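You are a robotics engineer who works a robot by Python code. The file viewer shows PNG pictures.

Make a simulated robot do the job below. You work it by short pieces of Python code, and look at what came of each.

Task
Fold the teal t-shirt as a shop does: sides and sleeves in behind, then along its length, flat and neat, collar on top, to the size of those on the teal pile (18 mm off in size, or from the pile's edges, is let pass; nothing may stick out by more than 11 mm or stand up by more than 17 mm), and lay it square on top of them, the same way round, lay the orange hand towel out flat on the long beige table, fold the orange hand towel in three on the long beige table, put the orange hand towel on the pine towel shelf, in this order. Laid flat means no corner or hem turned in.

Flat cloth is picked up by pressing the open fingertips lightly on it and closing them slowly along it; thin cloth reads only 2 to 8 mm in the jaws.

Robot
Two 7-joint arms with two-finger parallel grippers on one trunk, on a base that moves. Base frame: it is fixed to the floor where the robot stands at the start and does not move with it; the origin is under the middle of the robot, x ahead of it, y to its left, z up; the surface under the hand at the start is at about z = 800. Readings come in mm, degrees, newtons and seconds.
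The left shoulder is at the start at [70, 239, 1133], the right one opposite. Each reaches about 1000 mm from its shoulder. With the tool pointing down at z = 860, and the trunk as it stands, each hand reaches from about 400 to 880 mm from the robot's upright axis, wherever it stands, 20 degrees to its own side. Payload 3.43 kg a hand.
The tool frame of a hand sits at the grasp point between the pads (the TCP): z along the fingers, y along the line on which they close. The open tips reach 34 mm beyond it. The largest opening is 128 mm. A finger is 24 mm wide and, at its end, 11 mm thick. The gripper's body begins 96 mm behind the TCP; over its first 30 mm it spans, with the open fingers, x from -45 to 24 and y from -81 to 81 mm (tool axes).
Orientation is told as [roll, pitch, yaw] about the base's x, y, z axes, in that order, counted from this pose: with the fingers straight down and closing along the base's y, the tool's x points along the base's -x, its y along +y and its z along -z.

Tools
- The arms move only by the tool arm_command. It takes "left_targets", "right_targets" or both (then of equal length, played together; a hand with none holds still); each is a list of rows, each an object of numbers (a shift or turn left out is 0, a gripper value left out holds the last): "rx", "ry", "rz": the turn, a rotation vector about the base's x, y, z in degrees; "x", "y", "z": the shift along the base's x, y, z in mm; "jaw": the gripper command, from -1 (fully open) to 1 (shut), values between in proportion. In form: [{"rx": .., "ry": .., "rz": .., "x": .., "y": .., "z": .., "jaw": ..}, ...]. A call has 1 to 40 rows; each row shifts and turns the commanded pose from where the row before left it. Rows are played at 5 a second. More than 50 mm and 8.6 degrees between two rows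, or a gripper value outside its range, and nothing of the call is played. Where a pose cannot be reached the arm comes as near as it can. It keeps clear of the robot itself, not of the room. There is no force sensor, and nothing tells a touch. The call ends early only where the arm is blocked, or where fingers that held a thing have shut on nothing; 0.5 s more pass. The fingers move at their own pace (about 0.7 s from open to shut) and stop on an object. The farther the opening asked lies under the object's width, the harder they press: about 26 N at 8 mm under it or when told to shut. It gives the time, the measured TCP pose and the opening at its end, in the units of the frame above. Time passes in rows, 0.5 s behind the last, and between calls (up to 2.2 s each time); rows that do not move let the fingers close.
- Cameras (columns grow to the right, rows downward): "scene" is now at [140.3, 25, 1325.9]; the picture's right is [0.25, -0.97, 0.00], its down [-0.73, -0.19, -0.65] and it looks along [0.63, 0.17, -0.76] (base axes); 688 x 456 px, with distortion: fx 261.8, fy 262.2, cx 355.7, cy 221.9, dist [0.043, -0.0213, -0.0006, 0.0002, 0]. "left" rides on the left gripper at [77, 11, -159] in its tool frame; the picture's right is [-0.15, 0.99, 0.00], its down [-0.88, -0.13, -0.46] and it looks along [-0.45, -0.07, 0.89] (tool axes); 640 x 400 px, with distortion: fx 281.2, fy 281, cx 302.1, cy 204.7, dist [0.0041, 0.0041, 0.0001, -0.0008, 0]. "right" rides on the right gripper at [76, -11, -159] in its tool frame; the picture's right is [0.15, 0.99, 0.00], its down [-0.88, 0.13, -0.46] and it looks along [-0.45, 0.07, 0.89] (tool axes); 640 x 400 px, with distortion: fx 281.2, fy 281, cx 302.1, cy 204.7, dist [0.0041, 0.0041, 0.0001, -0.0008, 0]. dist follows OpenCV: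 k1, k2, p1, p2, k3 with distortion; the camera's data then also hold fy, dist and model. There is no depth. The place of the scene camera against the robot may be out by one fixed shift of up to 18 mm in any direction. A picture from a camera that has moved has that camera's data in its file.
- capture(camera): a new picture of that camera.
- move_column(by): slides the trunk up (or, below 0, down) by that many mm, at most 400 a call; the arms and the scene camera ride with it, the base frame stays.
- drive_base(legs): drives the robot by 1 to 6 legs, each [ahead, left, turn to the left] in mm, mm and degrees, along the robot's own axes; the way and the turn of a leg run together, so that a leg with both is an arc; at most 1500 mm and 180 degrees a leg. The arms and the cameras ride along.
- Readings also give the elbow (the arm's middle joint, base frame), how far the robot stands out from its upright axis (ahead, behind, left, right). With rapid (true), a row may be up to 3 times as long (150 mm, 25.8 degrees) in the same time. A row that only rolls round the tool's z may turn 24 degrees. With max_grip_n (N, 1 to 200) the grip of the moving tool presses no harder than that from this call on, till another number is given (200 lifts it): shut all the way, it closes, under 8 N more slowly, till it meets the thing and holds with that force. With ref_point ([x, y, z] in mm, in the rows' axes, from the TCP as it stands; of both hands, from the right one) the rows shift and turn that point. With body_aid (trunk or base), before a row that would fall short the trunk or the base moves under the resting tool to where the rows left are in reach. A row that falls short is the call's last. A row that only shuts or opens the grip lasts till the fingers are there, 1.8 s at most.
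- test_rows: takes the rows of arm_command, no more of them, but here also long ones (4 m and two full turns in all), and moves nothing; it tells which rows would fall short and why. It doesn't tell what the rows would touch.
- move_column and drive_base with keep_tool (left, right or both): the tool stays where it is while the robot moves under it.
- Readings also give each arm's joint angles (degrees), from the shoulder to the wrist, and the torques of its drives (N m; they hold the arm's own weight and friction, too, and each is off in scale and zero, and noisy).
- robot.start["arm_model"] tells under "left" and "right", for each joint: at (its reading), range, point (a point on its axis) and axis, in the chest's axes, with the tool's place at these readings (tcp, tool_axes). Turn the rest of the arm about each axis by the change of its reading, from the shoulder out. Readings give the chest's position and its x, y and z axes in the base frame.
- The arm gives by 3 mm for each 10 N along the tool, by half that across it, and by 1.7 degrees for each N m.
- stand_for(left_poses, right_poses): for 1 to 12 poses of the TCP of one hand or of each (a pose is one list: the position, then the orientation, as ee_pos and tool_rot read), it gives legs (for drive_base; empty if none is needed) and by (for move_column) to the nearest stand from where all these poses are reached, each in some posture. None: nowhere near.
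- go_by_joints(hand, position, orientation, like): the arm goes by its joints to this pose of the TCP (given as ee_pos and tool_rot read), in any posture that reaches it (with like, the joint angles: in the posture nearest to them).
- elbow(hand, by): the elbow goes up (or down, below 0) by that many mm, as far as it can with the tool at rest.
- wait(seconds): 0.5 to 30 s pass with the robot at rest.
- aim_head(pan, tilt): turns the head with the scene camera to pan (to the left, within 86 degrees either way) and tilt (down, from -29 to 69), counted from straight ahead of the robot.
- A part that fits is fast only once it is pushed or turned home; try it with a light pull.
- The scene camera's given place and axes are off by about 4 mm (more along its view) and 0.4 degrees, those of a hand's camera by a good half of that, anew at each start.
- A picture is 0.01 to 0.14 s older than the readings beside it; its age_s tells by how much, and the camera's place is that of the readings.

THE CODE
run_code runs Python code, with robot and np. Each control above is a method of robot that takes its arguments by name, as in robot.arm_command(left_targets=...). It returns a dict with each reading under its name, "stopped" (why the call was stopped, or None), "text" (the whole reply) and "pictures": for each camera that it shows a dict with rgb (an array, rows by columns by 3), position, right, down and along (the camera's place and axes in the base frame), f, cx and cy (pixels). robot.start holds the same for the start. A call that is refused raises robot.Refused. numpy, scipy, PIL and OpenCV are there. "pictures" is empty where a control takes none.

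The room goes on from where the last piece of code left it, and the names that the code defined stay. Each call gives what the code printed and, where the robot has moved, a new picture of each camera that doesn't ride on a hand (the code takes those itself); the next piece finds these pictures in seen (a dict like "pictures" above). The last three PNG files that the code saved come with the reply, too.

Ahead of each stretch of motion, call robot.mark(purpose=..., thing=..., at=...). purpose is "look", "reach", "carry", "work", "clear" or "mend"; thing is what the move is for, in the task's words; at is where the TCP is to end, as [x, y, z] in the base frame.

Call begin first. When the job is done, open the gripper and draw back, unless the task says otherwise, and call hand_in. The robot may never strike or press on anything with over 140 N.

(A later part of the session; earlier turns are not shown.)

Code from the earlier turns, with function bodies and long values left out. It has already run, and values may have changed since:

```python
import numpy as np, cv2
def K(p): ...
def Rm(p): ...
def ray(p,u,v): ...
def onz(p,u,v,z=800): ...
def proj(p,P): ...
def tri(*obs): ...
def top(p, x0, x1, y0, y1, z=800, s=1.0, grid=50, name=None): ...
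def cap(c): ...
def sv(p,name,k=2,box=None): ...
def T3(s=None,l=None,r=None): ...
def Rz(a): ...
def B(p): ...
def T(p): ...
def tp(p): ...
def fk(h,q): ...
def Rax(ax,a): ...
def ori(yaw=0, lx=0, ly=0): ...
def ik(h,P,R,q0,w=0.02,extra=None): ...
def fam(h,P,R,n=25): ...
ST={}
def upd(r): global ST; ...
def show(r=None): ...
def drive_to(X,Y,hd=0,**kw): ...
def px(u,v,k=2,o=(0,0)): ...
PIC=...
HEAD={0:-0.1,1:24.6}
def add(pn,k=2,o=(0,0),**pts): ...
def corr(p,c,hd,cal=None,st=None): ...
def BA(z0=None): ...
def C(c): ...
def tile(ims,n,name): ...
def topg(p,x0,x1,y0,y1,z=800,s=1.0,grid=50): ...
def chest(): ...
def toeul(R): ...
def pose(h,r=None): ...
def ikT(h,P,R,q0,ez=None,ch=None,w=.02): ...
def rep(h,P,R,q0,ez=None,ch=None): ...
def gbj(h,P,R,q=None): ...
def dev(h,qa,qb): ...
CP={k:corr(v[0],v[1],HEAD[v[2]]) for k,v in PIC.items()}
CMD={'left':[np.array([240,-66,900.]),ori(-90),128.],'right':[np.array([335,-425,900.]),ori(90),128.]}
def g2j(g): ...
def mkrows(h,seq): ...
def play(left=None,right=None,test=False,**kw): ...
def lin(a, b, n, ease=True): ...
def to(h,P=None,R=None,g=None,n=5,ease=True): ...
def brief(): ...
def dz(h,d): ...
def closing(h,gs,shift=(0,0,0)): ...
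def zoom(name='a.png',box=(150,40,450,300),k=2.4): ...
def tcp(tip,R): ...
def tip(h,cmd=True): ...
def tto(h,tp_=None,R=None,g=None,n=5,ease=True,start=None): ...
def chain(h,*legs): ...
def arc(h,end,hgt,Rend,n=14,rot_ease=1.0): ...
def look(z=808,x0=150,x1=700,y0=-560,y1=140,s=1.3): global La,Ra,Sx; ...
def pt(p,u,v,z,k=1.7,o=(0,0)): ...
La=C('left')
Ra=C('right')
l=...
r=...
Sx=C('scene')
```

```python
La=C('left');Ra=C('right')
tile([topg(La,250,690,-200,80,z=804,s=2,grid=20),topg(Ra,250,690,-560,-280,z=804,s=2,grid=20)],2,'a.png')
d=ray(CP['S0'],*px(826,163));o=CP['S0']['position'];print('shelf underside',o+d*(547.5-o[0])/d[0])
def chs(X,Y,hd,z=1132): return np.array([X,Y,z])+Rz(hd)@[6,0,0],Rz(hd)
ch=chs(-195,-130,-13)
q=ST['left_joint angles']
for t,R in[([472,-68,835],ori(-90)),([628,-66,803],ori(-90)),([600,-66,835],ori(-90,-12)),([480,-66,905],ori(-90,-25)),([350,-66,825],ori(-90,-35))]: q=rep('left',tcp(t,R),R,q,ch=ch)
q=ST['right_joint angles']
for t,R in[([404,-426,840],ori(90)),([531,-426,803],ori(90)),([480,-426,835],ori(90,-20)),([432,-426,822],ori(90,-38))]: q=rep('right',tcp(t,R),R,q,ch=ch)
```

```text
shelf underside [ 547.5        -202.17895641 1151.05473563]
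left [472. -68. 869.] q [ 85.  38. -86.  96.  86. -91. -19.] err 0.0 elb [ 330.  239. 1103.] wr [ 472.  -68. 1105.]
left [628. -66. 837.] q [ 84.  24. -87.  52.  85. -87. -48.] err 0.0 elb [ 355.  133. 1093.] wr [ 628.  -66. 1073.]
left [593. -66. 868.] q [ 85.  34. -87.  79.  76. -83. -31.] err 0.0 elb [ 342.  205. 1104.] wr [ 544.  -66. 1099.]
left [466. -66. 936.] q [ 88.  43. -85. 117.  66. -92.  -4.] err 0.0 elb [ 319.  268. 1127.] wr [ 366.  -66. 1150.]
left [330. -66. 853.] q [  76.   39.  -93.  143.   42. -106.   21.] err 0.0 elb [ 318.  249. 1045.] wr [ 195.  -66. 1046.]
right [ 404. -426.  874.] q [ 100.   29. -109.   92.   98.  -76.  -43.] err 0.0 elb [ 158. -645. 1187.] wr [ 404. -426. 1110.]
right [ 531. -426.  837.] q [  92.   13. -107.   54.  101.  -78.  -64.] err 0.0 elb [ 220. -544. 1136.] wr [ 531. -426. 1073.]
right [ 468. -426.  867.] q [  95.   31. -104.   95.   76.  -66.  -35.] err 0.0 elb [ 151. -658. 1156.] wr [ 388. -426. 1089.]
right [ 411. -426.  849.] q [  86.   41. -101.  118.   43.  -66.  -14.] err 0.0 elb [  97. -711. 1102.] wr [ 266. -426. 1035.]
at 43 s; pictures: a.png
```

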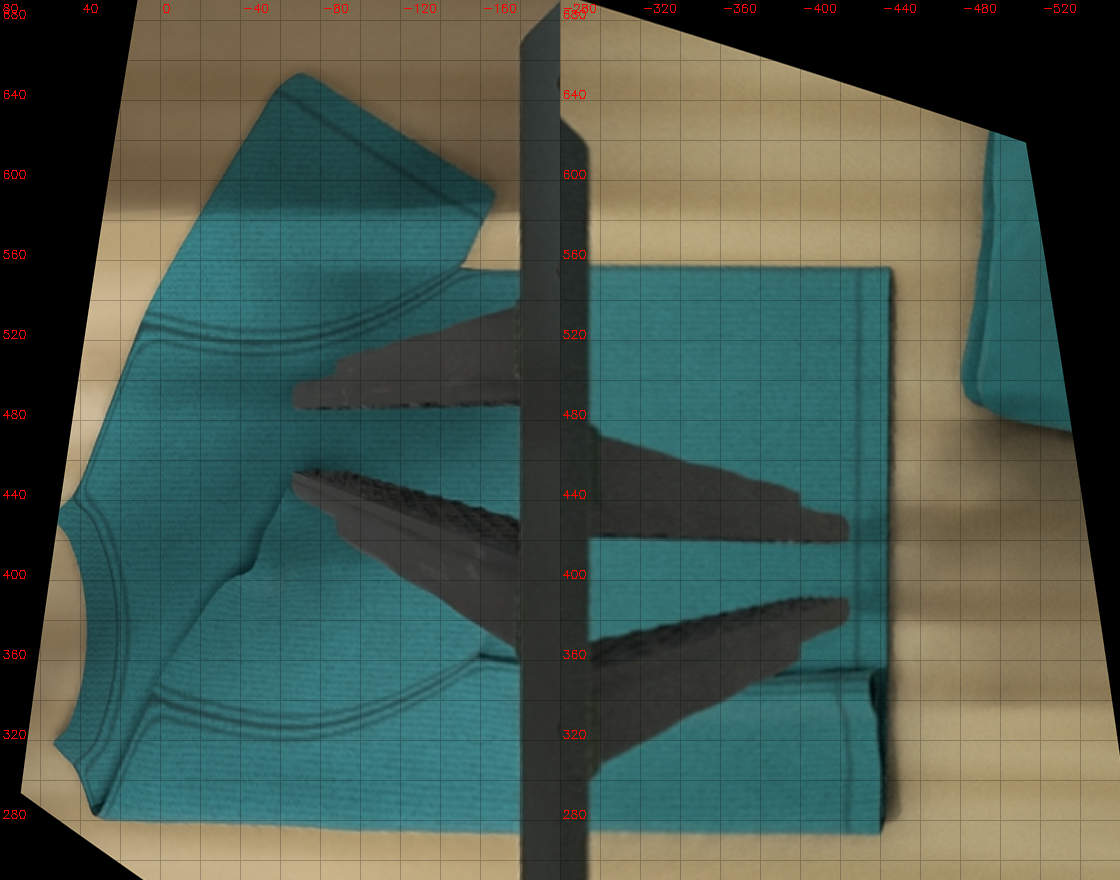

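```python
def sync():
    for h in('left','right'):
        P,R=pose(h);CMD[h][0]=P;CMD[h][1]=R
robot.mark(purpose="reach",thing="teal t-shirt",at=B([623,-68,836]).tolist())
drive_to(-215,-125,-12,keep_tool='both');brief();show()
```

```text
left [470.9 -65.7 869.2] d [-1.1  2.3  0.2] rot err [ 0.  -0.2 -0. ] gap 25.7 elb [ 310.  235. 1105.] q [ 85.  35. -86.  92.  86. -91. -22.] tq [26.69, 0.6, 8.63, 0.56, 0.07, -0.14, -0.12]
right [ 404.6 -424.7  874.1] d [-0.4  1.3  0.1] rot err [-0.1  0.1  0.1] gap 21.8 elb [ 142. -630. 1186.] q [  99.   29. -108.   88.   98.  -77.  -46.] tq [26.39, -0.89, 8.48, -2.19, -0.09, -0.23, -0.07]
t 45.4 chest [-209.4 -123.7 1133.2]
t 45.4 stopped None
left T [470.9 -65.7 869.2] rot [0.2, 0.0, -65.6] gap 25.7 q [85.3, 35.3, -86.4, 91.5, 85.8, -90.7, -21.9] elb [ 310.  235. 1105.] tq [26.69, 0.6, 8.63, 0.56, 0.07, -0.14, -0.12]
right T [ 404.6 -424.7  874.1] rot [0.1, 0.1, 114.5] gap 21.8 q [99.2, 29.2, -108.2, 88.0, 98.5, -76.8, -45.6] elb [ 142. -630. 1186.] tq [26.39, -0.89, 8.48, -2.19, -0.09, -0.23, -0.07]
base T [-215.9 -121.5] -11.999999999999998 chest [-209.4 -123.7 1133.2]
at 45 s; pictures: scene
```

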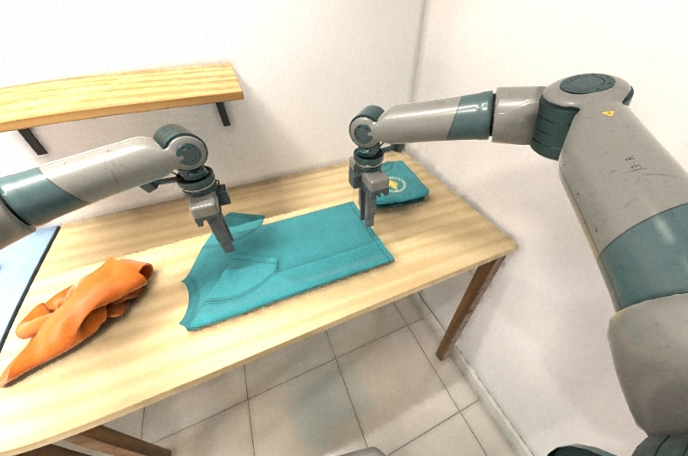

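```python
def syncp():
    for h in('left','right'): CMD[h][0]=pose(h)[0]
syncp()
l=chain('left',dict(tp_=[495,-66,816],g=34,n=2,ease=False),dict(tp_=[623,-69,809],n=6))
r=chain('right',dict(tp_=[532,-427,809],g=34,n=8))
play(l,r);brief();zoom()
```

```text
left [622.8 -70.2 843.3] d [-0.2 -1.2  0.3] rot err [ 0.  -0.1  0. ] gap 33.7 elb [ 331.  112. 1098.] q [ 84.  18. -85.  45.  84. -88. -52.] tq [32.39, 0.32, 5.37, 1.04, -0.09, -0.18, 0.01]
right [ 531.4 -428.1  842.9] d [-0.6 -1.1 -0.1] rot err [-0.2  0.2  0.1] gap 33.7 elb [ 206. -522. 1137.] q [  91.   12. -106.   48.  101.  -80.  -68.] tq [31.56, 0.43, 6.16, -1.96, -0.11, -0.16, 0.0]
t 48.4 chest [-208.6 -124.1 1135.1]
at 48 s; pictures: scene, a.png
```

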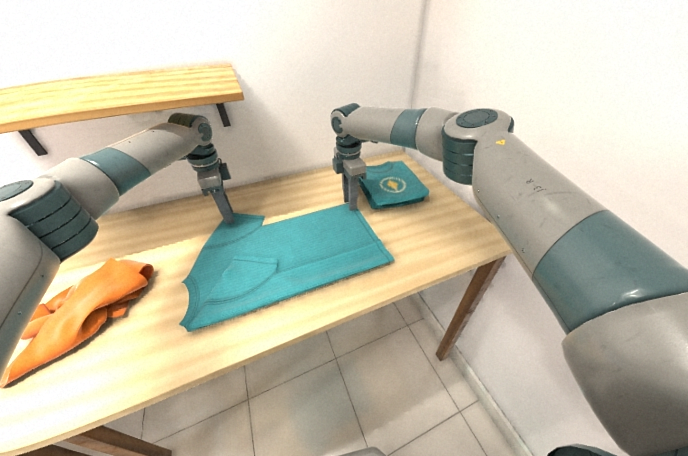

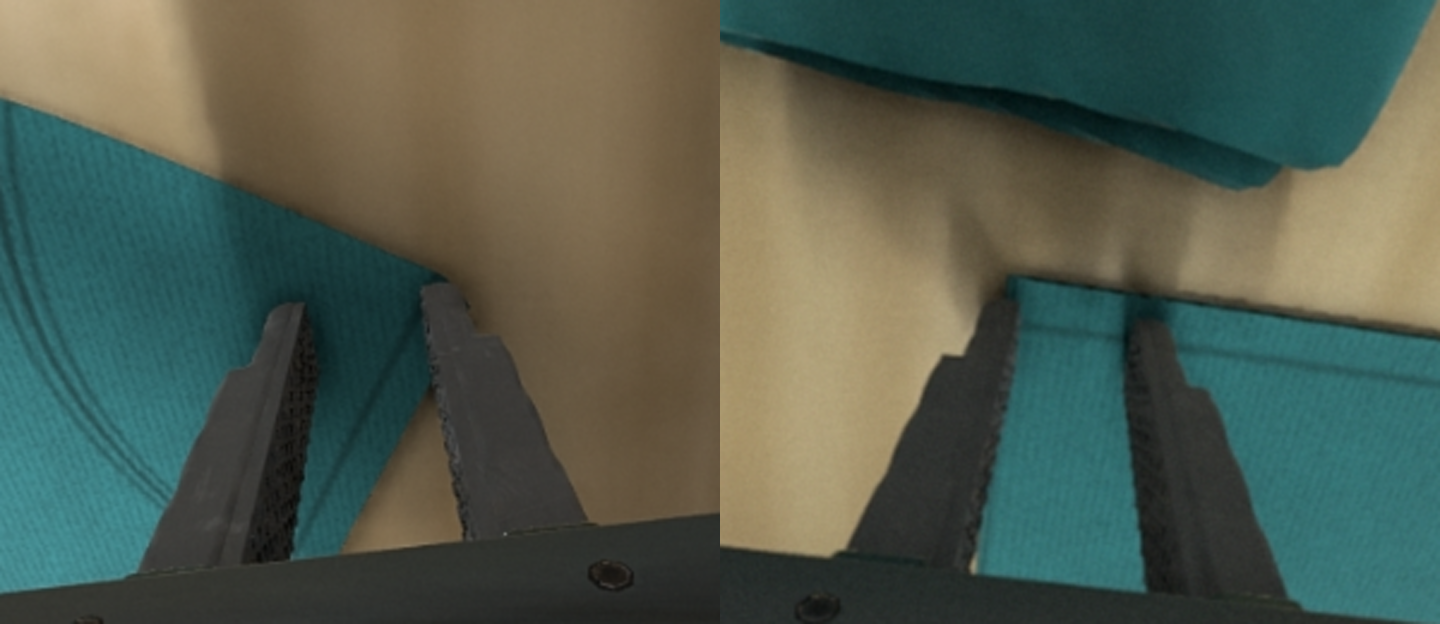

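```python
def pinch(h,shift=(0,0,0),gend=5,step=4):
    P,R,g0=CMD[h];u=np.array(shift,float);o=[]
    gs=list(np.arange(g0-step,12.9,-step))
    for g in gs: o.append((P+u*(g0-g)/2,R,float(g)))
    o.append((P+u*(g0-(gend+gs[-1])/2)/2,R,0.));o.append((P+u*(g0-gend)/2,R,0.));o.append((P+u*(g0-gend)/2,R,0.))
    return o
play(tto('left',[622,-68,801],n=2),tto('right',[528,-427,801],n=2));brief()
play(pinch('left',(-1,0,0)),pinch('right',(-1,0,0)));brief();zoom()
```

```text
left [622.4 -69.7 836.6] d [ 0.4 -1.7  1.6] rot err [-0.1 -0.2  0. ] gap 33.7 elb [ 331.  112. 1094.] q [ 84.  18. -85.  44.  84. -87. -52.] tq [29.55, 0.07, 4.89, 0.63, -0.03, -0.21, -0.11]
right [ 528.  -428.2  836.6] d [-0.  -1.2  1.6] rot err [-0.2  0.1  0.1] gap 33.7 elb [ 204. -525. 1134.] q [  91.   13. -106.   49.  101.  -79.  -67.] tq [28.34, 0.35, 5.28, -2.12, 0.01, -0.37, -0.04]
t 49.2 chest [-209.2 -124.  1135.3]
left [608.  -69.2 836.8] d [ 0.5 -1.2  1.8] rot err [-0.1 -0.5  0. ] gap 4.6 elb [ 330.  134. 1091.] q [ 83.  21. -85.  52.  83. -88. -48.] tq [28.72, 0.89, 5.86, 1.21, 0.15, -0.35, -0.01]
right [ 513.9 -427.   836.6] d [ 0.4 -0.   1.6] rot err [-0.2 -0.   0.2] gap 5.3 elb [ 197. -543. 1138.] q [  92.   16. -106.   55.  100.  -78.  -64.] tq [27.86, 0.55, 5.36, -1.27, 0.05, -0.43, 0.01]
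t 51.1 chest [-209.3 -123.9 1135.1]
at 51 s; pictures: scene, a.png
```

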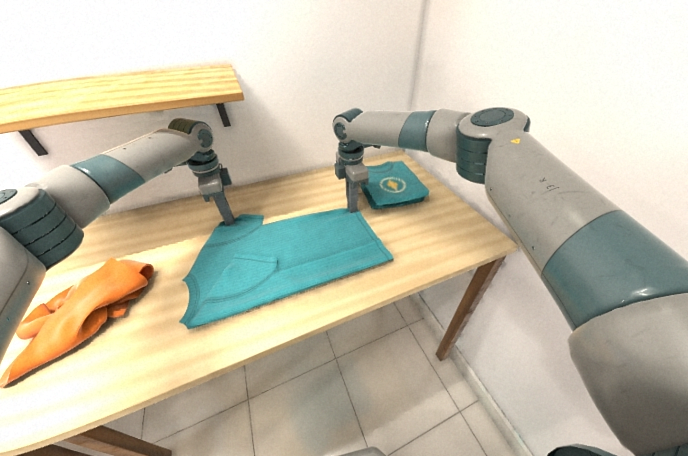

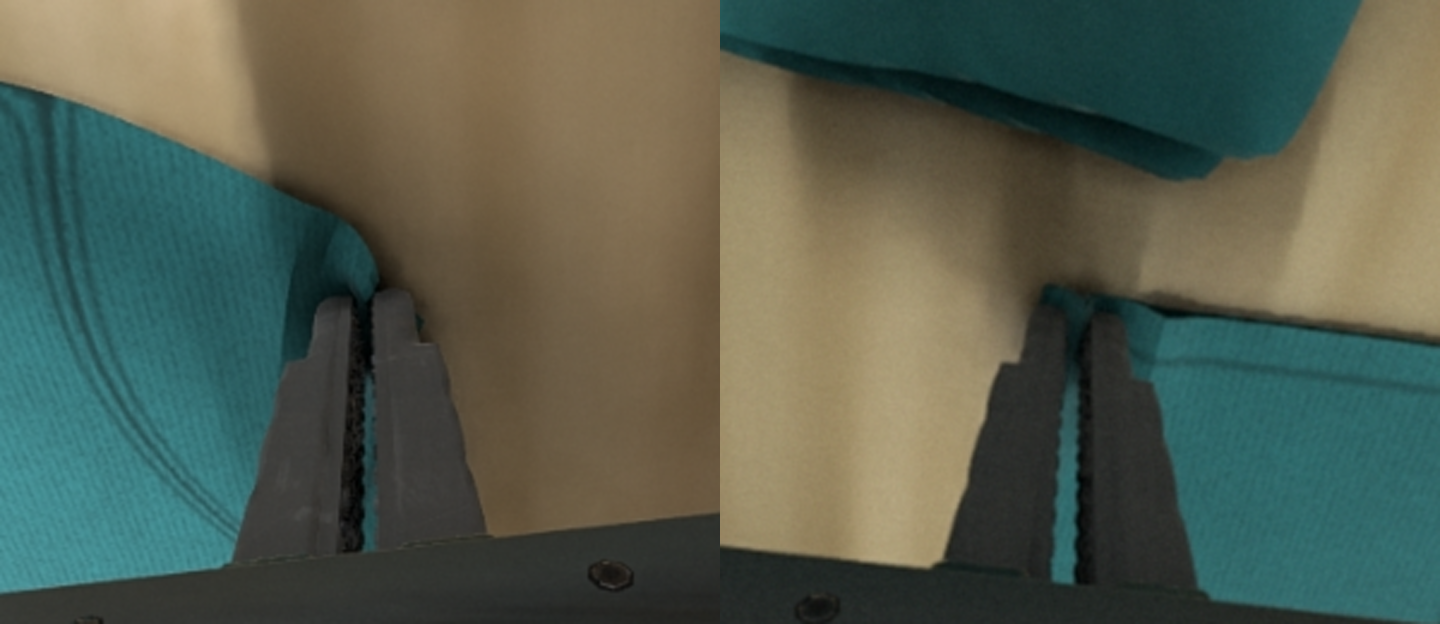

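```python
def shelfclear(seq):
    m=1e9
    for P,R,g in seq:
        pts=[(P-236*R[:,2],42)]+[(P+R@np.array(v),8) for v in([95,0,-170],[95,25,-150],[95,-25,-150],[-45,81,-110],[-45,-81,-110],[24,81,-110],[24,-81,-110])]
        for w,rad in pts:
            d=np.maximum(np.maximum(np.array([546,-204,1148])-w,w-np.array([810,359,1168])),0)
            m=min(m,np.linalg.norm(d)-rad)
    return round(m,1)
l=arc('left',[376,-63,828],72,ori(-90,-28),16,rot_ease=.5);r=arc('right',[438,-427,821],18,ori(90,-32),16)
print(shelfclear(l))
q=ST['left_joint angles']
for P,R,g in l[1::2]: q=rep('left',P,R,q)
q=ST['right_joint angles']
for P,R,g in r[3::4]: q=rep('right',P,R,q)
if shelfclear(l)>14:
    robot.mark(purpose="work",thing="teal t-shirt",at=B(l[-1][0]).tolist())
    play(l,r);brief()
    Sx=C('scene');La=C('left');Ra=C('right')
    tile([topg(La,250,540,-200,80,z=809,s=2.4,grid=20),topg(Ra,250,540,-520,-240,z=810,s=2.4,grid=20)],2,'a.png')
    top(Sx,220,600,-500,100,z=808,s=2.2,grid=20,name='b.png')
```

```text
1.0
left [599. -68. 854.] q [ 84.  27. -86.  66.  78. -84. -39.] err 0.0 elb [ 327.  172. 1095.] wr [ 565.  -68. 1088.]
left [577. -68. 880.] q [ 85.  31. -86.  77.  75. -84. -31.] err 0.0 elb [ 322.  202. 1106.] wr [ 526.  -68. 1110.]
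left [536. -67. 905.] q [ 87.  35. -85.  91.  72. -87. -22.] err 0.0 elb [ 313.  233. 1116.] wr [ 469.  -67. 1131.]
left [480. -66. 918.] q [ 87.  39. -85. 106.  69. -90. -12.] err 0.0 elb [ 304.  258. 1121.] wr [ 400.  -66. 1141.]
left [425. -64. 916.] q [ 87.  41. -86. 118.  66. -93.  -2.] err 0.0 elb [ 298.  271. 1117.] wr [ 334.  -64. 1134.]
left [384. -63. 899.] q [ 85.  41. -87. 127.  61. -95.   6.] err 0.0 elb [ 296.  274. 1104.] wr [ 285.  -64. 1113.]
left [365. -63. 877.] q [ 82.  41. -89. 131.  56. -96.  10.] err 0.0 elb [ 295.  273. 1088.] wr [ 258.  -63. 1087.]
left [360. -63. 858.] q [ 80.  41. -91. 131.  52. -96.  12.] err 0.0 elb [ 293.  272. 1075.] wr [ 249.  -63. 1066.]
right [ 502. -427.  847.] q [  93.   21. -106.   68.   95.  -72.  -56.] err 0.0 elb [ 182. -581. 1150.] wr [ 476. -427. 1082.]
right [ 466. -427.  862.] q [  96.   30. -106.   88.   83.  -66.  -41.] err 0.0 elb [ 146. -636. 1163.] wr [ 401. -427. 1089.]
right [ 431. -427.  860.] q [  95.   36. -106.  104.   67.  -63.  -27.] err 0.0 elb [ 113. -674. 1155.] wr [ 329. -427. 1073.]
right [ 420. -427.  850.] q [  92.   39. -106.  110.   55.  -61.  -19.] err 0.0 elb [  99. -689. 1136.] wr [ 295. -427. 1050.]
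at 51 s; pictures: none, as the robot has not moved
```

```python
l=arc('left',[376,-63,828],62,ori(-90,-32),18,rot_ease=.5)
l2=[]
for i,(P,R,g) in enumerate(l):
    t=P+34*R[:,2];R=ori(-90,-32*(1-np.exp(-(i+1)/3.2))/(1-np.exp(-18/3.2)))
    if i<5: t[2]=801+(t[2]-801)*(.65+.07*i)
    l2.append((tcp(t,R),R,g))
l=l2;r=arc('right',[438,-427,821],18,ori(90,-32),18)
print([shelfclear([a]) for a in l])
if shelfclear(l)>20:
    robot.mark(purpose="work",thing="teal t-shirt",at=B(l[-1][0]).tolist())
    play(l,r);brief()
    Sx=C('scene');La=C('left');Ra=C('right')
    tile([topg(La,250,540,-200,80,z=809,s=2.4,grid=20),topg(Ra,250,540,-520,-240,z=810,s=2.4,grid=20)],2,'a.png')
    top(Sx,220,600,-500,100,z=808,s=2.2,grid=20,name='b.png')
```

```text
[np.float64(33.9), np.float64(34.6), np.float64(40.5), np.float64(49.7), np.float64(61.9), np.float64(78.2), np.float64(100.2), np.float64(106.6), np.float64(112.4), np.float64(125.8), np.float64(143.4), np.float64(162.0), np.float64(179.6), np.float64(194.7), np.float64(207.0), np.float64(216.4), np.float64(223.1), np.float64(227.7)]
left [357.2 -64.1 857. ] d [-0.8 -1.1  0.2] rot err [-0.  -0.2 -0.1] gap 4.3 elb [ 295.  267. 1085.] q [ 82.  40. -96. 134.  48. -96.  16.] tq [20.69, 0.61, 7.03, 1.77, -0.57, -0.32, -0.05]
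right [ 419.2 -427.6  849.9] d [-0.8 -0.6  0.1] rot err [-0.2  0.5 -0. ] gap 5.0 elb [  99. -682. 1163.] q [  97.   38. -112.  110.   57.  -58.  -17.] tq [24.15, -0.41, 8.6, -0.94, -0.5, -0.11, -0.05]
t 55.7 chest [-210.2 -124.  1133.1]
at 56 s; pictures: scene, a.png, b.png
```

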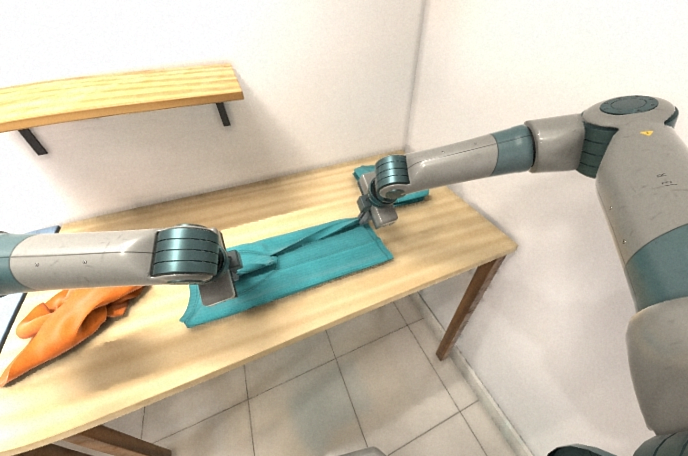

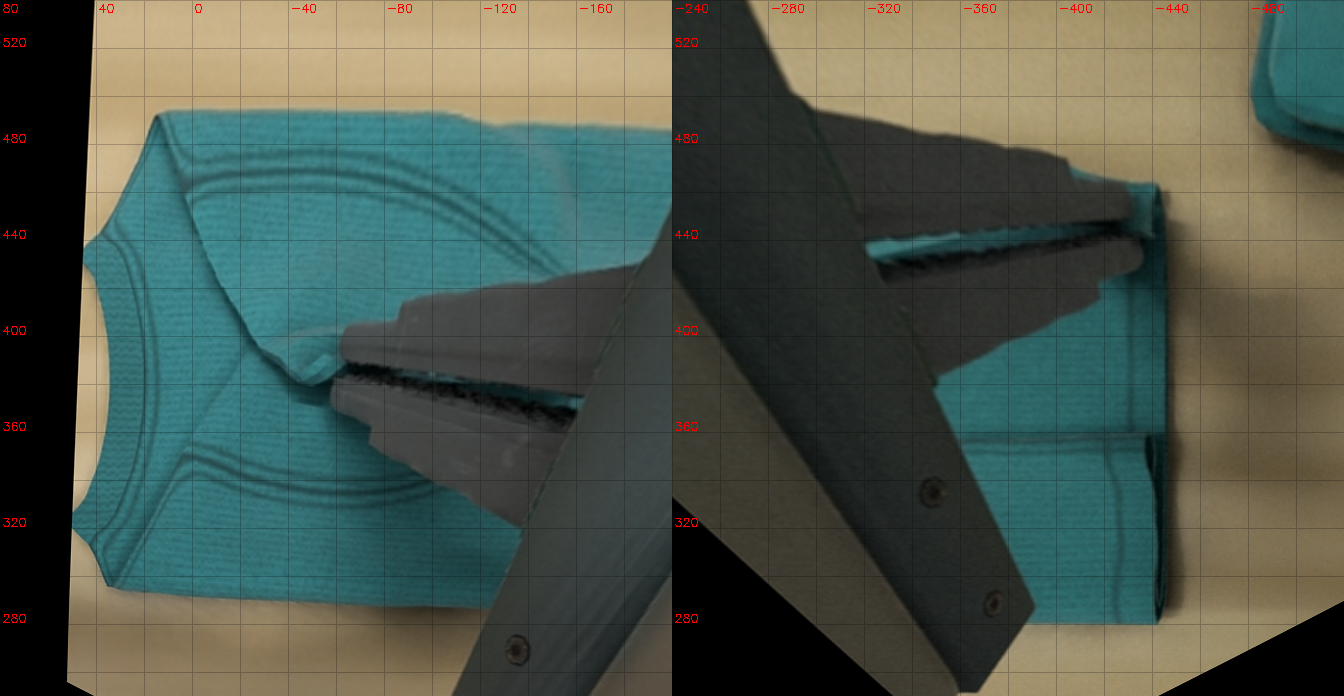

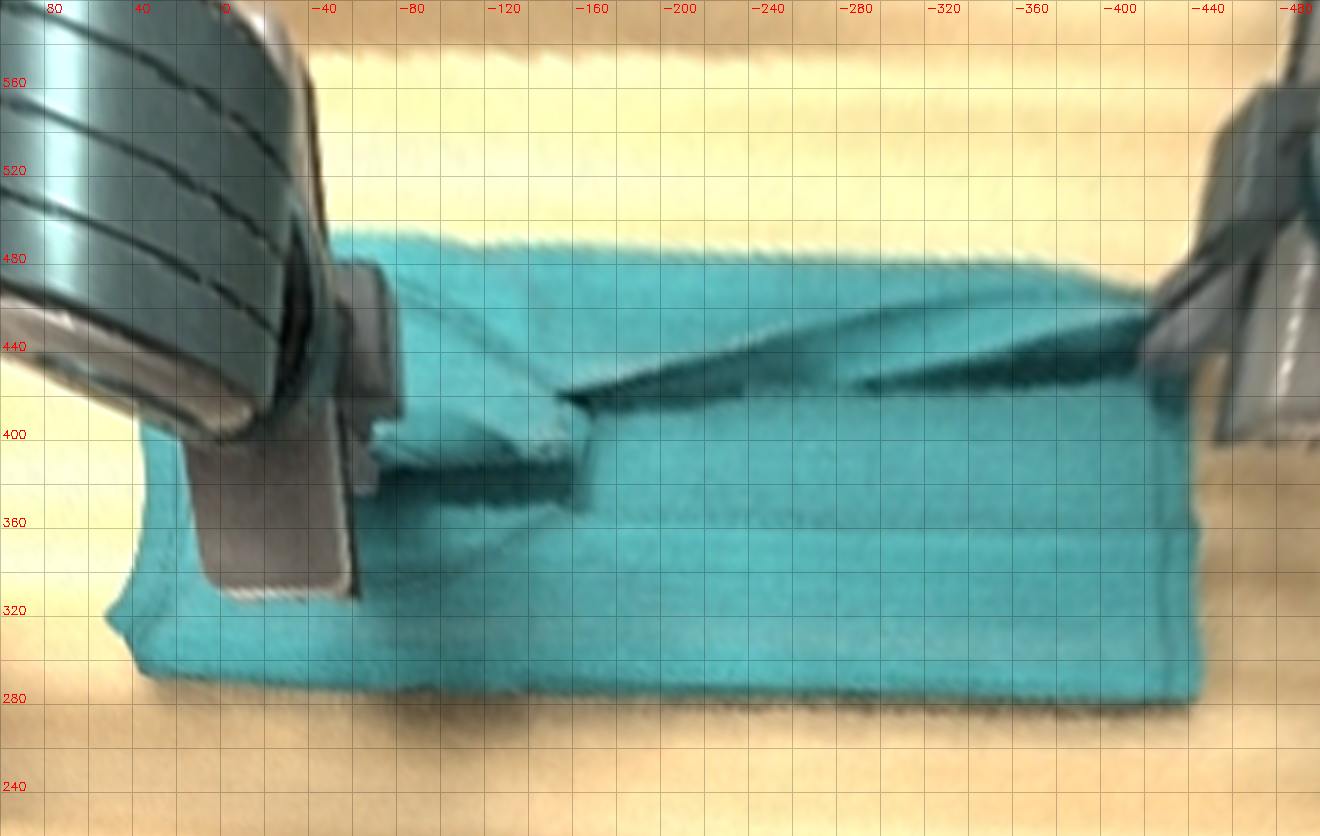

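```python
l=chain('left',dict(tp_=[364,-63,825],n=2),dict(tp_=[363,-63,825],R=ori(-90,-26),g=26,n=2),dict(tp_=[362,-63,825],n=1),
  dict(tp_=[346,-63,818],R=ori(-90,-9),n=3,ease=False),dict(tp_=[300,-63,816],R=ori(-90,0),n=4,ease=False),dict(tp_=[290,-55,850],n=2))
r=chain('right',dict(tp_=[441,-427,820],n=2),dict(tp_=[441,-427,822],R=ori(90,-28),g=22,n=2),dict(tp_=[440,-427,822],n=1),
  dict(tp_=[422,-427,816],R=ori(90,-10),n=3,ease=False),dict(tp_=[380,-427,813],R=ori(90,0),n=4,ease=False),dict(tp_=[370,-420,850],n=2))
play(l,r);brief()
Sx=C('scene');La=C('left');Ra=C('right')
tile([topg(La,250,540,-200,80,z=807,s=2.4,grid=20),topg(Ra,250,540,-520,-240,z=807,s=2.4,grid=20)],2,'a.png')
top(Sx,220,600,-500,100,z=807,s=2.2,grid=20,name='b.png')
```

```text
left [289.5 -56.6 884.4] d [-0.5 -1.6  0.4] rot err [ 0.2 -0.1 -0.1] gap 26.4 elb [ 291.  281. 1111.] q [ 86.  42. -87. 127.  88. -92.   7.] tq [21.94, -0.05, 7.53, 0.23, 0.06, -0.2, -0.06]
right [ 369.7 -420.7  883.9] d [-0.3 -0.7 -0.1] rot err [-0.2 -0.   0. ] gap 21.8 elb [ 127. -645. 1206.] q [ 103.   32. -111.   96.   99.  -75.  -41.] tq [26.15, -1.49, 8.45, -2.33, 0.03, -0.31, -0.08]
t 59.2 chest [-209.9 -124.  1132.8]
at 59 s; pictures: scene, a.png, b.png
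```

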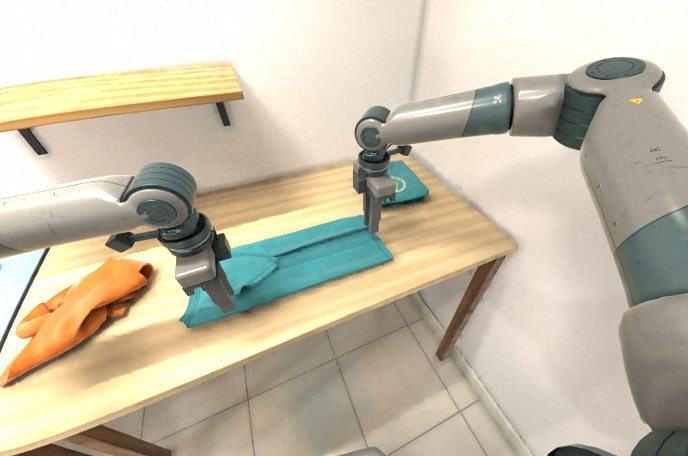

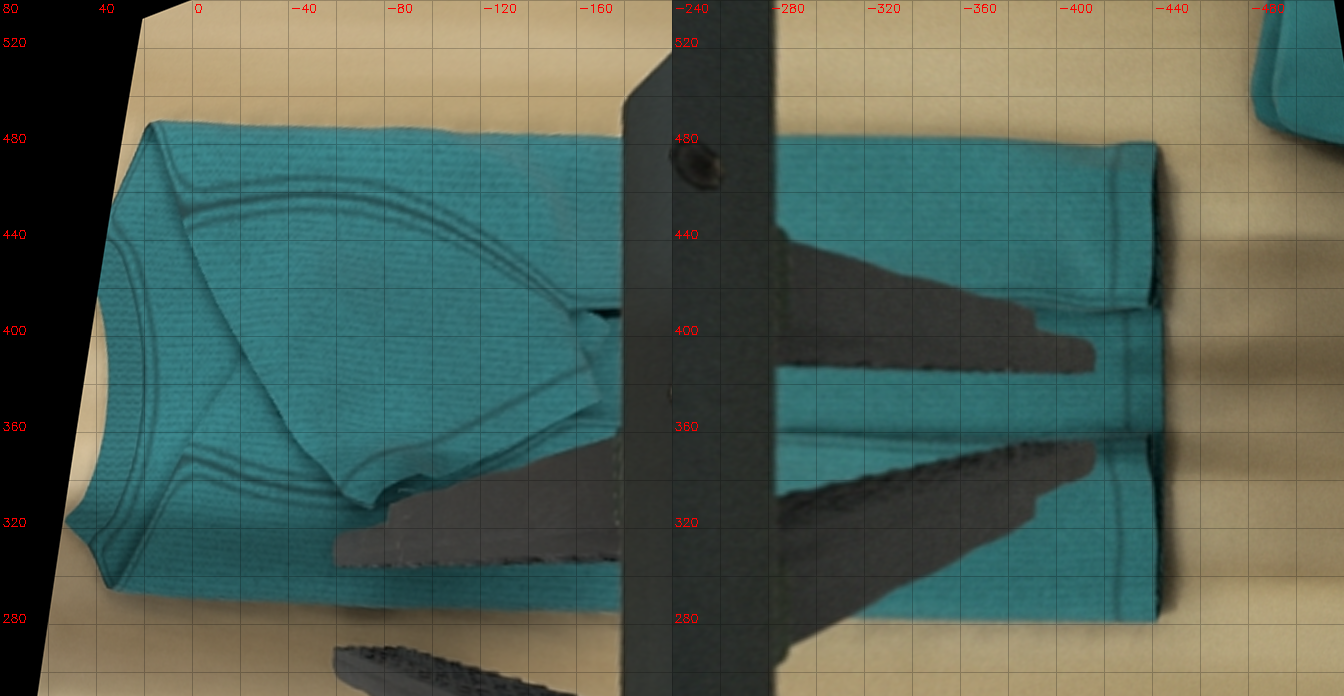

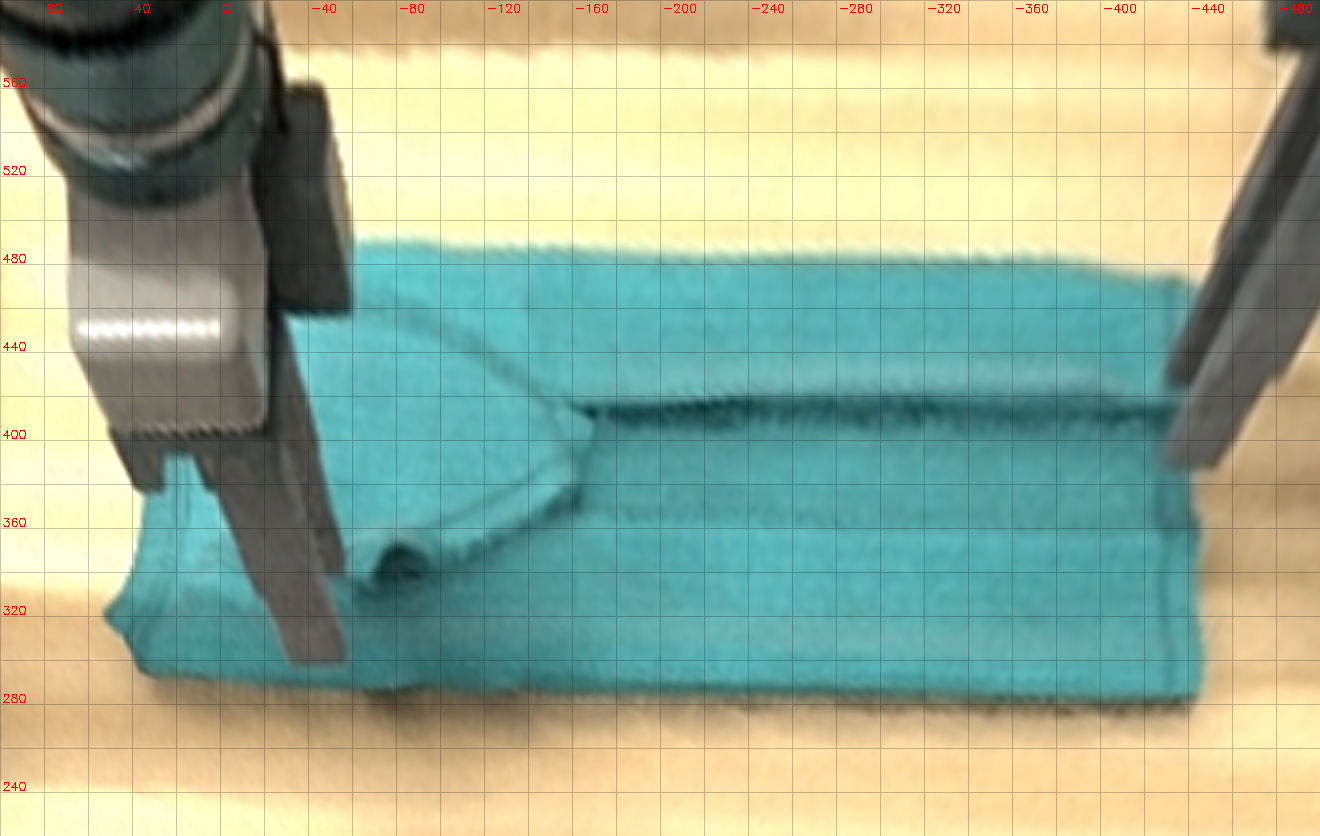

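```python
CP={k:corr(v[0],v[1],HEAD[v[2]]) for k,v in PIC.items()}
tile([topg(p,430,730,-730,-450,z=834,s=1.75,grid=20) for p in (CP['S0'],CP['R0'],CP['L2'],CP['R2'],CP['R3'],Ra)],3,'a.png')
def crop(p,P,w,k):
    u,v=proj(p,P)[0].astype(int);im=p['rgb'][max(v-w,0):v+w,max(u-w,0):u+w].astype(float)
    im=np.clip(im*1.3,0,255).astype(np.uint8)
    return cv2.resize(im,None,fx=k,fy=k,interpolation=cv2.INTER_CUBIC)
tile([crop(CP[k],[575,-590,825],60,4) for k in('S0','S1','R0','L2','L0','S2')],3,'b.png')
```

```text
at 59 s; pictures: a.png, b.png
```

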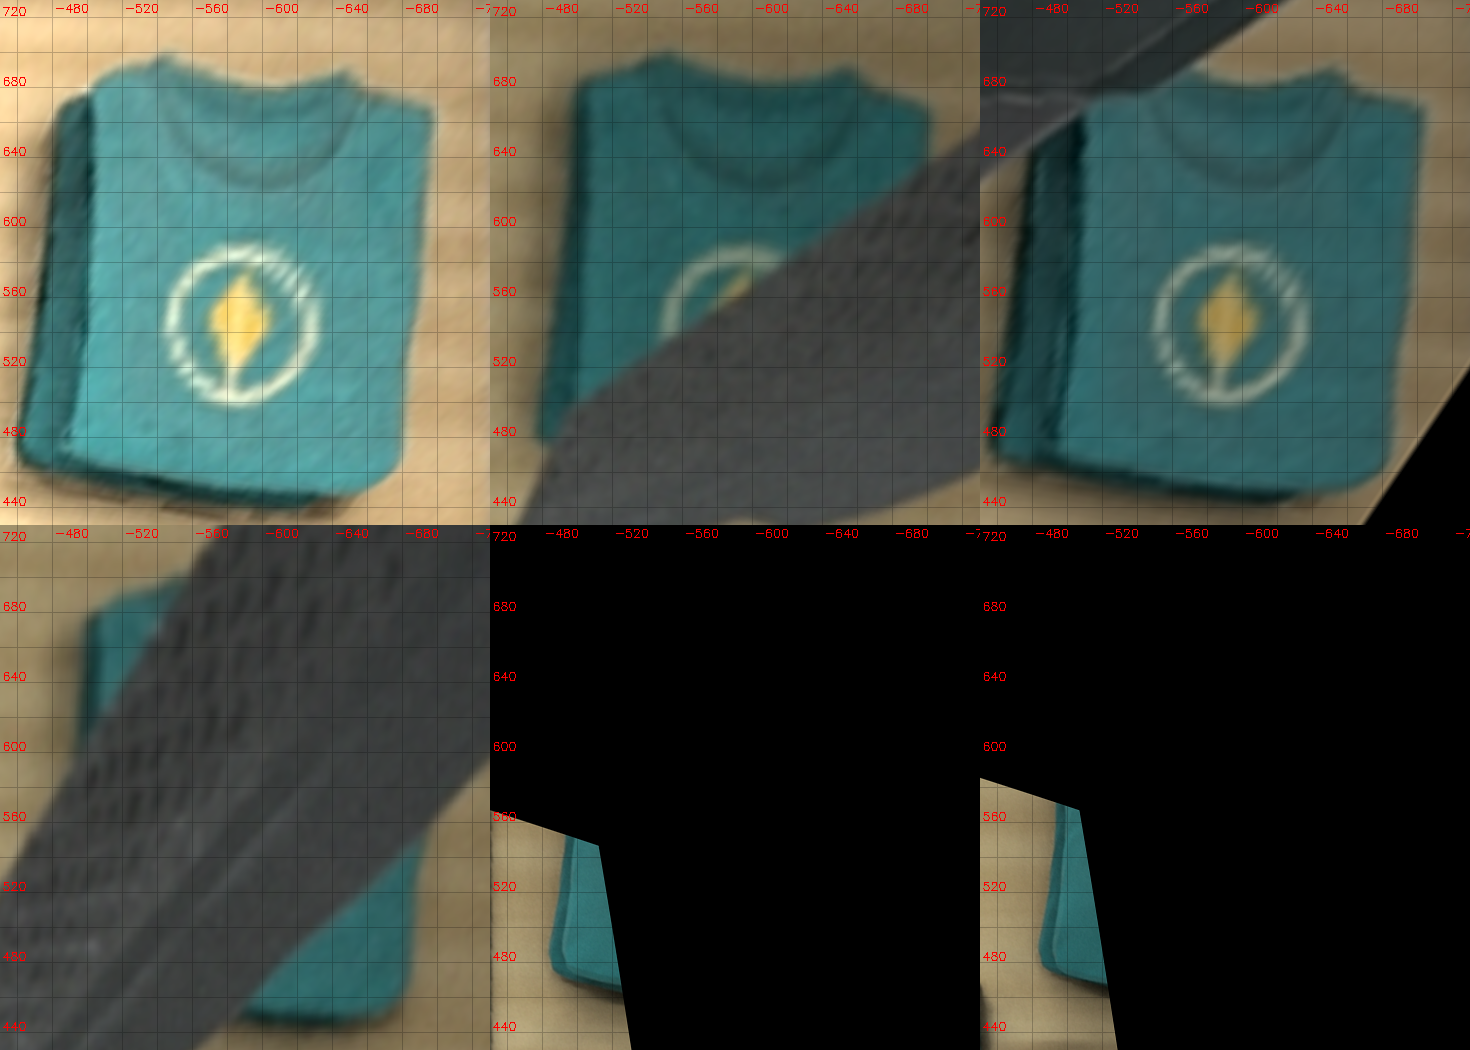

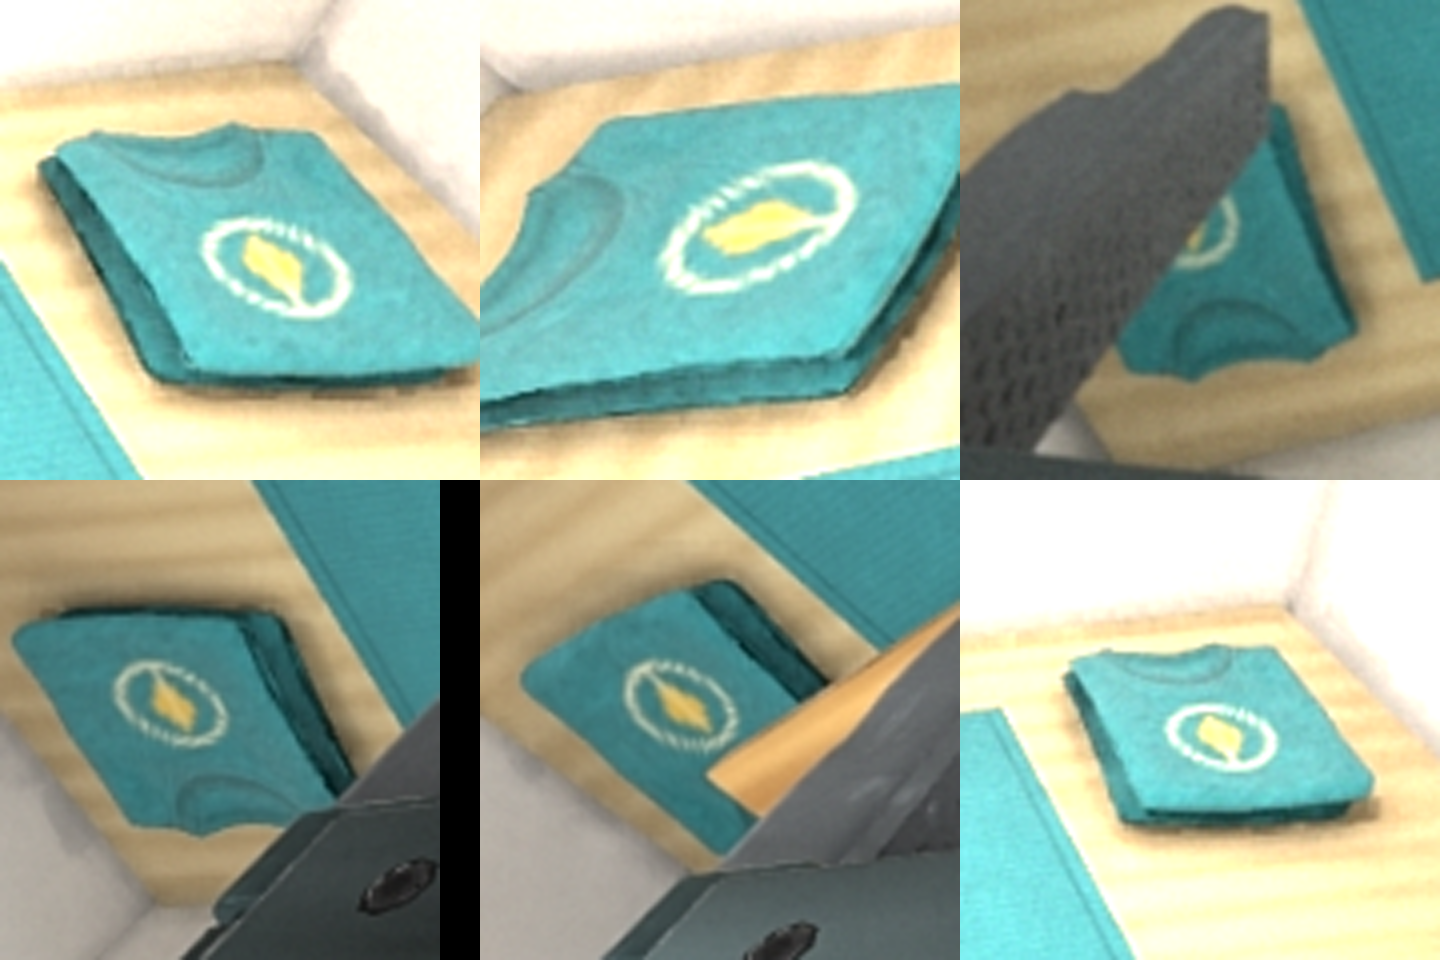

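```python
def spheres(pts,P,R):
    S=[]
    for t in np.linspace(.3,1,5): S.append((*(pts[1]*(1-t)+pts[3]*t),56))
    for t in np.linspace(.2,1,7): S.append((*(pts[3]*(1-t)+pts[5]*t),42))
    for v,r in (([0,0,-180],36),([-10,0,-115],36),([-10,45,-112],36),([-10,-45,-112],36),([50,0,-168],16),([78,0,-162],24),([0,0,-60],18),([0,0,0],14)): S.append((*(P+R@np.array(v,float)),r))
    return np.array(S)
def boxd(S,lo,hi):
    d=np.maximum(np.maximum(np.array(lo)-S[:,:3],S[:,:3]-np.array(hi)),0);return (np.linalg.norm(d,axis=1)-S[:,3]).min()
def sim(l,r,ch=None,q=None,every=2,ez=(None,None),verbose=True):
    q=dict(q or {h:ST[h+'_joint angles'] for h in('left','right')});n=len(l or r)
    idx=sorted(set(list(range(0,n,every))+[n-1]));out=[]
    for i in idx:
        S={};txt=''
        for k,(h,s) in enumerate((('left',l),('right',r))):
            P,R,g=s[i] if s else CMD[h]
            q[h],e,pts=ikT(h,P,R,q[h],ez[k] if i==0 else None,ch);S[h]=spheres(pts,P,R)
            txt+=f" {h[0]} q{q[h].round().astype(int).tolist()} e{e:.0f} el{pts[3].round().astype(int).tolist()}"
        A=np.r_[S['left'],S['right']]
        aa=(np.linalg.norm(S['left'][:,None,:3]-S['right'][None,:,:3],axis=2)-S['left'][:,None,3]-S['right'][None,:,3]).min()
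        m=[(A[:,1]-A[:,3]).min()+790,805-(A[:,0]+A[:,3]).max(),boxd(A,[546,-204,1148],[810,359,1168]),aa,boxd(np.r_[S['left'][:-1],S['right'][:-1]],[188,-790,760],[810,1100,803])]
        out.append(m)
        if verbose: print(i,txt,'rw/bw/shelf/arms/table',np.round(m).astype(int).tolist())
    if not verbose: print('min rw/bw/shelf/arms/table',np.min(out,0).round())
    return q
l1=chain('left',dict(tp_=[470,-3,835],R=ori(-179),g=34,n=14))
r1=chain('right',dict(tp_=[311,8,845],R=ori(0),g=34,n=14))
q=sim(l1,r1,every=3)
sv_={h:list(CMD[h]) for h in CMD}
CMD['left']=[np.array([470,-15,835.]),ori(-180),0];CMD['right']=[np.array([311,-3,835.]),ori(0),0]
l2=arc('left',[459,-395,835],100,ori(-180,0,-25),20);r2=arc('right',[300,-400,835],100,ori(0,0,-25),20)
CMD.update(sv_)
sim(l2,r2,ch=chs(-170,-165,-25),q=q,every=3,ez=(None,1230))
```

```text
0  l q[86, 43, -87, 125, 87, -92, 1] e0 el[291, 285, 1110] r q[103, 30, -111, 96, 100, -74, -36] e0 el[138, -637, 1205] rw/bw/shelf/arms/table [97, 356, 202, 254, 122]
3  l q[86, 44, -87, 120, 87, -91, -23] e0 el[287, 292, 1110] r q[103, 22, -111, 98, 100, -73, -8] e0 el[171, -586, 1214] rw/bw/shelf/arms/table [148, 367, 174, 161, 120]
6  l q[86, 44, -88, 112, 87, -91, -55] e0 el[285, 296, 1111] r q[104, 9, -111, 97, 102, -70, 26] e0 el[207, -498, 1224] rw/bw/shelf/arms/table [236, 346, 128, 62, 116]
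9  l q[86, 44, -88, 103, 87, -90, -87] e0 el[287, 292, 1112] r q[105, -5, -111, 90, 106, -69, 56] e0 el[224, -394, 1229] rw/bw/shelf/arms/table [340, 281, 82, 33, 111]
12  l q[86, 43, -88, 96, 87, -89, -111] e0 el[290, 286, 1112] r q[105, -16, -110, 81, 109, -69, 75] e0 el[221, -314, 1226] rw/bw/shelf/arms/table [378, 240, 51, 48, 109]
13  l q[86, 43, -88, 94, 87, -89, -115] e0 el[291, 284, 1112] r q[105, -18, -110, 79, 110, -69, 79] e0 el[219, -298, 1225] rw/bw/shelf/arms/table [383, 233, 45, 45, 108]
0  l q[83, 68, -90, 114, 85, -86, -109] e0 el[332, 288, 1111] r q[80, -23, -91, 84, 80, -83, 82] e39 el[220, -395, 1070] rw/bw/shelf/arms/table [325, 233, 60, 68, 83]
3  l q[87, 64, -89, 114, 87, -93, -105] e0 el[351, 263, 1124] r q[87, -23, -90, 84, 87, -84, 82] e17 el[224, -397, 1113] rw/bw/shelf/arms/table [325, 234, 40, 67, 122]
6  l q[92, 53, -89, 110, 91, -100, -98] e0 el[391, 191, 1145] r q[90, -15, -86, 91, 91, -86, 81] e0 el[223, -456, 1135] rw/bw/shelf/arms/table [278, 235, 37, 67, 165]
9  l q[95, 36, -90, 100, 94, -105, -92] e0 el[423, 72, 1164] r q[89, 1, -82, 102, 94, -86, 76] e0 el[194, -575, 1132] rw/bw/shelf/arms/table [159, 238, 34, 67, 189]
12  l q[94, 20, -92, 83, 94, -108, -92] e0 el[420, -53, 1164] r q[86, 17, -79, 108, 96, -85, 66] e0 el[135, -676, 1107] rw/bw/shelf/arms/table [58, 242, 65, 67, 180]
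15  l q[92, 8, -94, 68, 92, -108, -96] e0 el[396, -140, 1146] r q[81, 26, -78, 108, 97, -83, 55] e0 el[83, -728, 1075] rw/bw/shelf/arms/table [6, 243, 94, 67, 146]
18  l q[89, 2, -97, 59, 90, -108, -99] e0 el[379, -179, 1125] r q[76, 30, -78, 106, 96, -80, 49] e0 el[59, -743, 1048] rw/bw/shelf/arms/table [-9, 244, 113, 67, 109]
19  l q[89, 1, -97, 57, 89, -108, -99] e0 el[376, -184, 1119] r q[75, 30, -78, 106, 96, -79, 48] e0 el[55, -744, 1041] rw/bw/shelf/arms/table [-10, 244, 117, 67, 99]
at 59 s; pictures: none, as the robot has not moved
```

```python
def ikT(h,P,R,q0,ez=None,ch=None,w=.02):
    c,A=ch or chest()
    ex=None if ez is None else (lambda pts:[.3*((A@pts[3]+c)[2]-ez)])
    q,e=ik(h,A.T@(np.array(P)-c),A.T@R,np.array(q0,float),extra=ex,w=w)
    pts=fk(h,q)[2]@A.T+c
    return q,e,pts
CMD['left']=[np.array([470,-15,835.]),ori(-180),0];CMD['right']=[np.array([311,-3,835.]),ori(0),0]
l2=arc('left',[459,-392,835],100,ori(-180,0,-18),20);r2=arc('right',[300,-398,835],100,ori(0,0,-18),20)
CMD.update(sv_)
for st in[(-170,-130,-12),(-150,-120,-12),(-190,-170,-12)]:
    print(st);sim(l2,r2,ch=chs(*st),q=q,every=5,ez=(None,1260))
```

```text
(-170, -130, -12)
0  l q[84, 44, -90, 103, 85, -88, -109] e0 el[330, 289, 1099] r q[111, -20, -120, 89, 115, -55, 84] e0 el[251, -286, 1260] rw/bw/shelf/arms/table [381, 233, 60, 56, 83]
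5  l q[91, 35, -89, 100, 90, -96, -103] e0 el[359, 224, 1139] r q[117, -8, -116, 100, 116, -54, 82] e0 el[242, -374, 1313] rw/bw/shelf/arms/table [355, 235, 36, 64, 151]
10  l q[95, 10, -89, 78, 93, -102, -100] e0 el[377, 39, 1169] r q[121, 19, -119, 116, 114, -53, 71] e0 el[185, -567, 1331] rw/bw/shelf/arms/table [167, 240, 55, 67, 191]
15  l q[92, -15, -94, 45, 89, -103, -109] e0 el[320, -134, 1146] r q[117, 39, -125, 119, 111, -53, 53] e0 el[111, -693, 1273] rw/bw/shelf/arms/table [41, 243, 135, 64, 149]
19  l q[86, -23, -91, 29, 80, -103, -116] e1 el[283, -185, 1109] r q[112, 43, -127, 117, 108, -49, 48] e0 el[103, -714, 1238] rw/bw/shelf/arms/table [20, 244, 178, 56, 103]
(-150, -120, -12)
0  l q[84, 44, -90, 107, 85, -88, -105] e0 el[350, 298, 1098] r q[111, -18, -118, 94, 111, -55, 89] e0 el[274, -290, 1260] rw/bw/shelf/arms/table [387, 233, 60, 62, 83]
5  l q[91, 34, -89, 103, 90, -96, -100] e0 el[380, 231, 1138] r q[117, -6, -115, 105, 113, -54, 87] e0 el[263, -379, 1310] rw/bw/shelf/arms/table [355, 235, 36, 67, 151]
10  l q[95, 9, -89, 81, 93, -102, -96] e0 el[396, 43, 1169] r q[120, 22, -118, 120, 111, -54, 74] e0 el[198, -576, 1323] rw/bw/shelf/arms/table [158, 240, 55, 67, 191]
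15  l q[92, -15, -93, 48, 90, -103, -106] e0 el[338, -126, 1146] r q[116, 43, -124, 122, 108, -55, 55] e0 el[114, -701, 1262] rw/bw/shelf/arms/table [33, 243, 124, 66, 149]
19  l q[86, -23, -91, 33, 82, -104, -113] e0 el[303, -175, 1109] r q[111, 47, -126, 120, 106, -51, 50] e0 el[103, -720, 1228] rw/bw/shelf/arms/table [14, 244, 167, 62, 103]
(-190, -170, -12)
0  l q[84, 48, -90, 100, 85, -87, -115] e0 el[297, 271, 1102] r q[108, -23, -117, 81, 114, -59, 81] e7 el[234, -308, 1234] rw/bw/shelf/arms/table [347, 233, 60, 54, 83]
5  l q[91, 39, -89, 98, 89, -96, -109] e0 el[328, 212, 1139] r q[113, -12, -113, 92, 116, -59, 80] e0 el[232, -385, 1286] rw/bw/shelf/arms/table [324, 235, 36, 58, 151]
10  l q[95, 15, -90, 80, 92, -102, -103] e0 el[360, 34, 1169] r q[117, 14, -115, 111, 114, -56, 72] e0 el[189, -578, 1312] rw/bw/shelf/arms/table [156, 240, 55, 67, 191]
15  l q[92, -9, -93, 51, 89, -103, -109] e0 el[321, -134, 1147] r q[113, 35, -120, 116, 110, -54, 57] e0 el[124, -708, 1262] rw/bw/shelf/arms/table [26, 243, 134, 64, 149]
19  l q[88, -16, -97, 39, 87, -102, -114] e0 el[296, -181, 1119] r q[108, 38, -122, 115, 107, -51, 53] e0 el[115, -730, 1227] rw/bw/shelf/arms/table [4, 244, 170, 59, 103]
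at 59 s; pictures: none, as the robot has not moved
```

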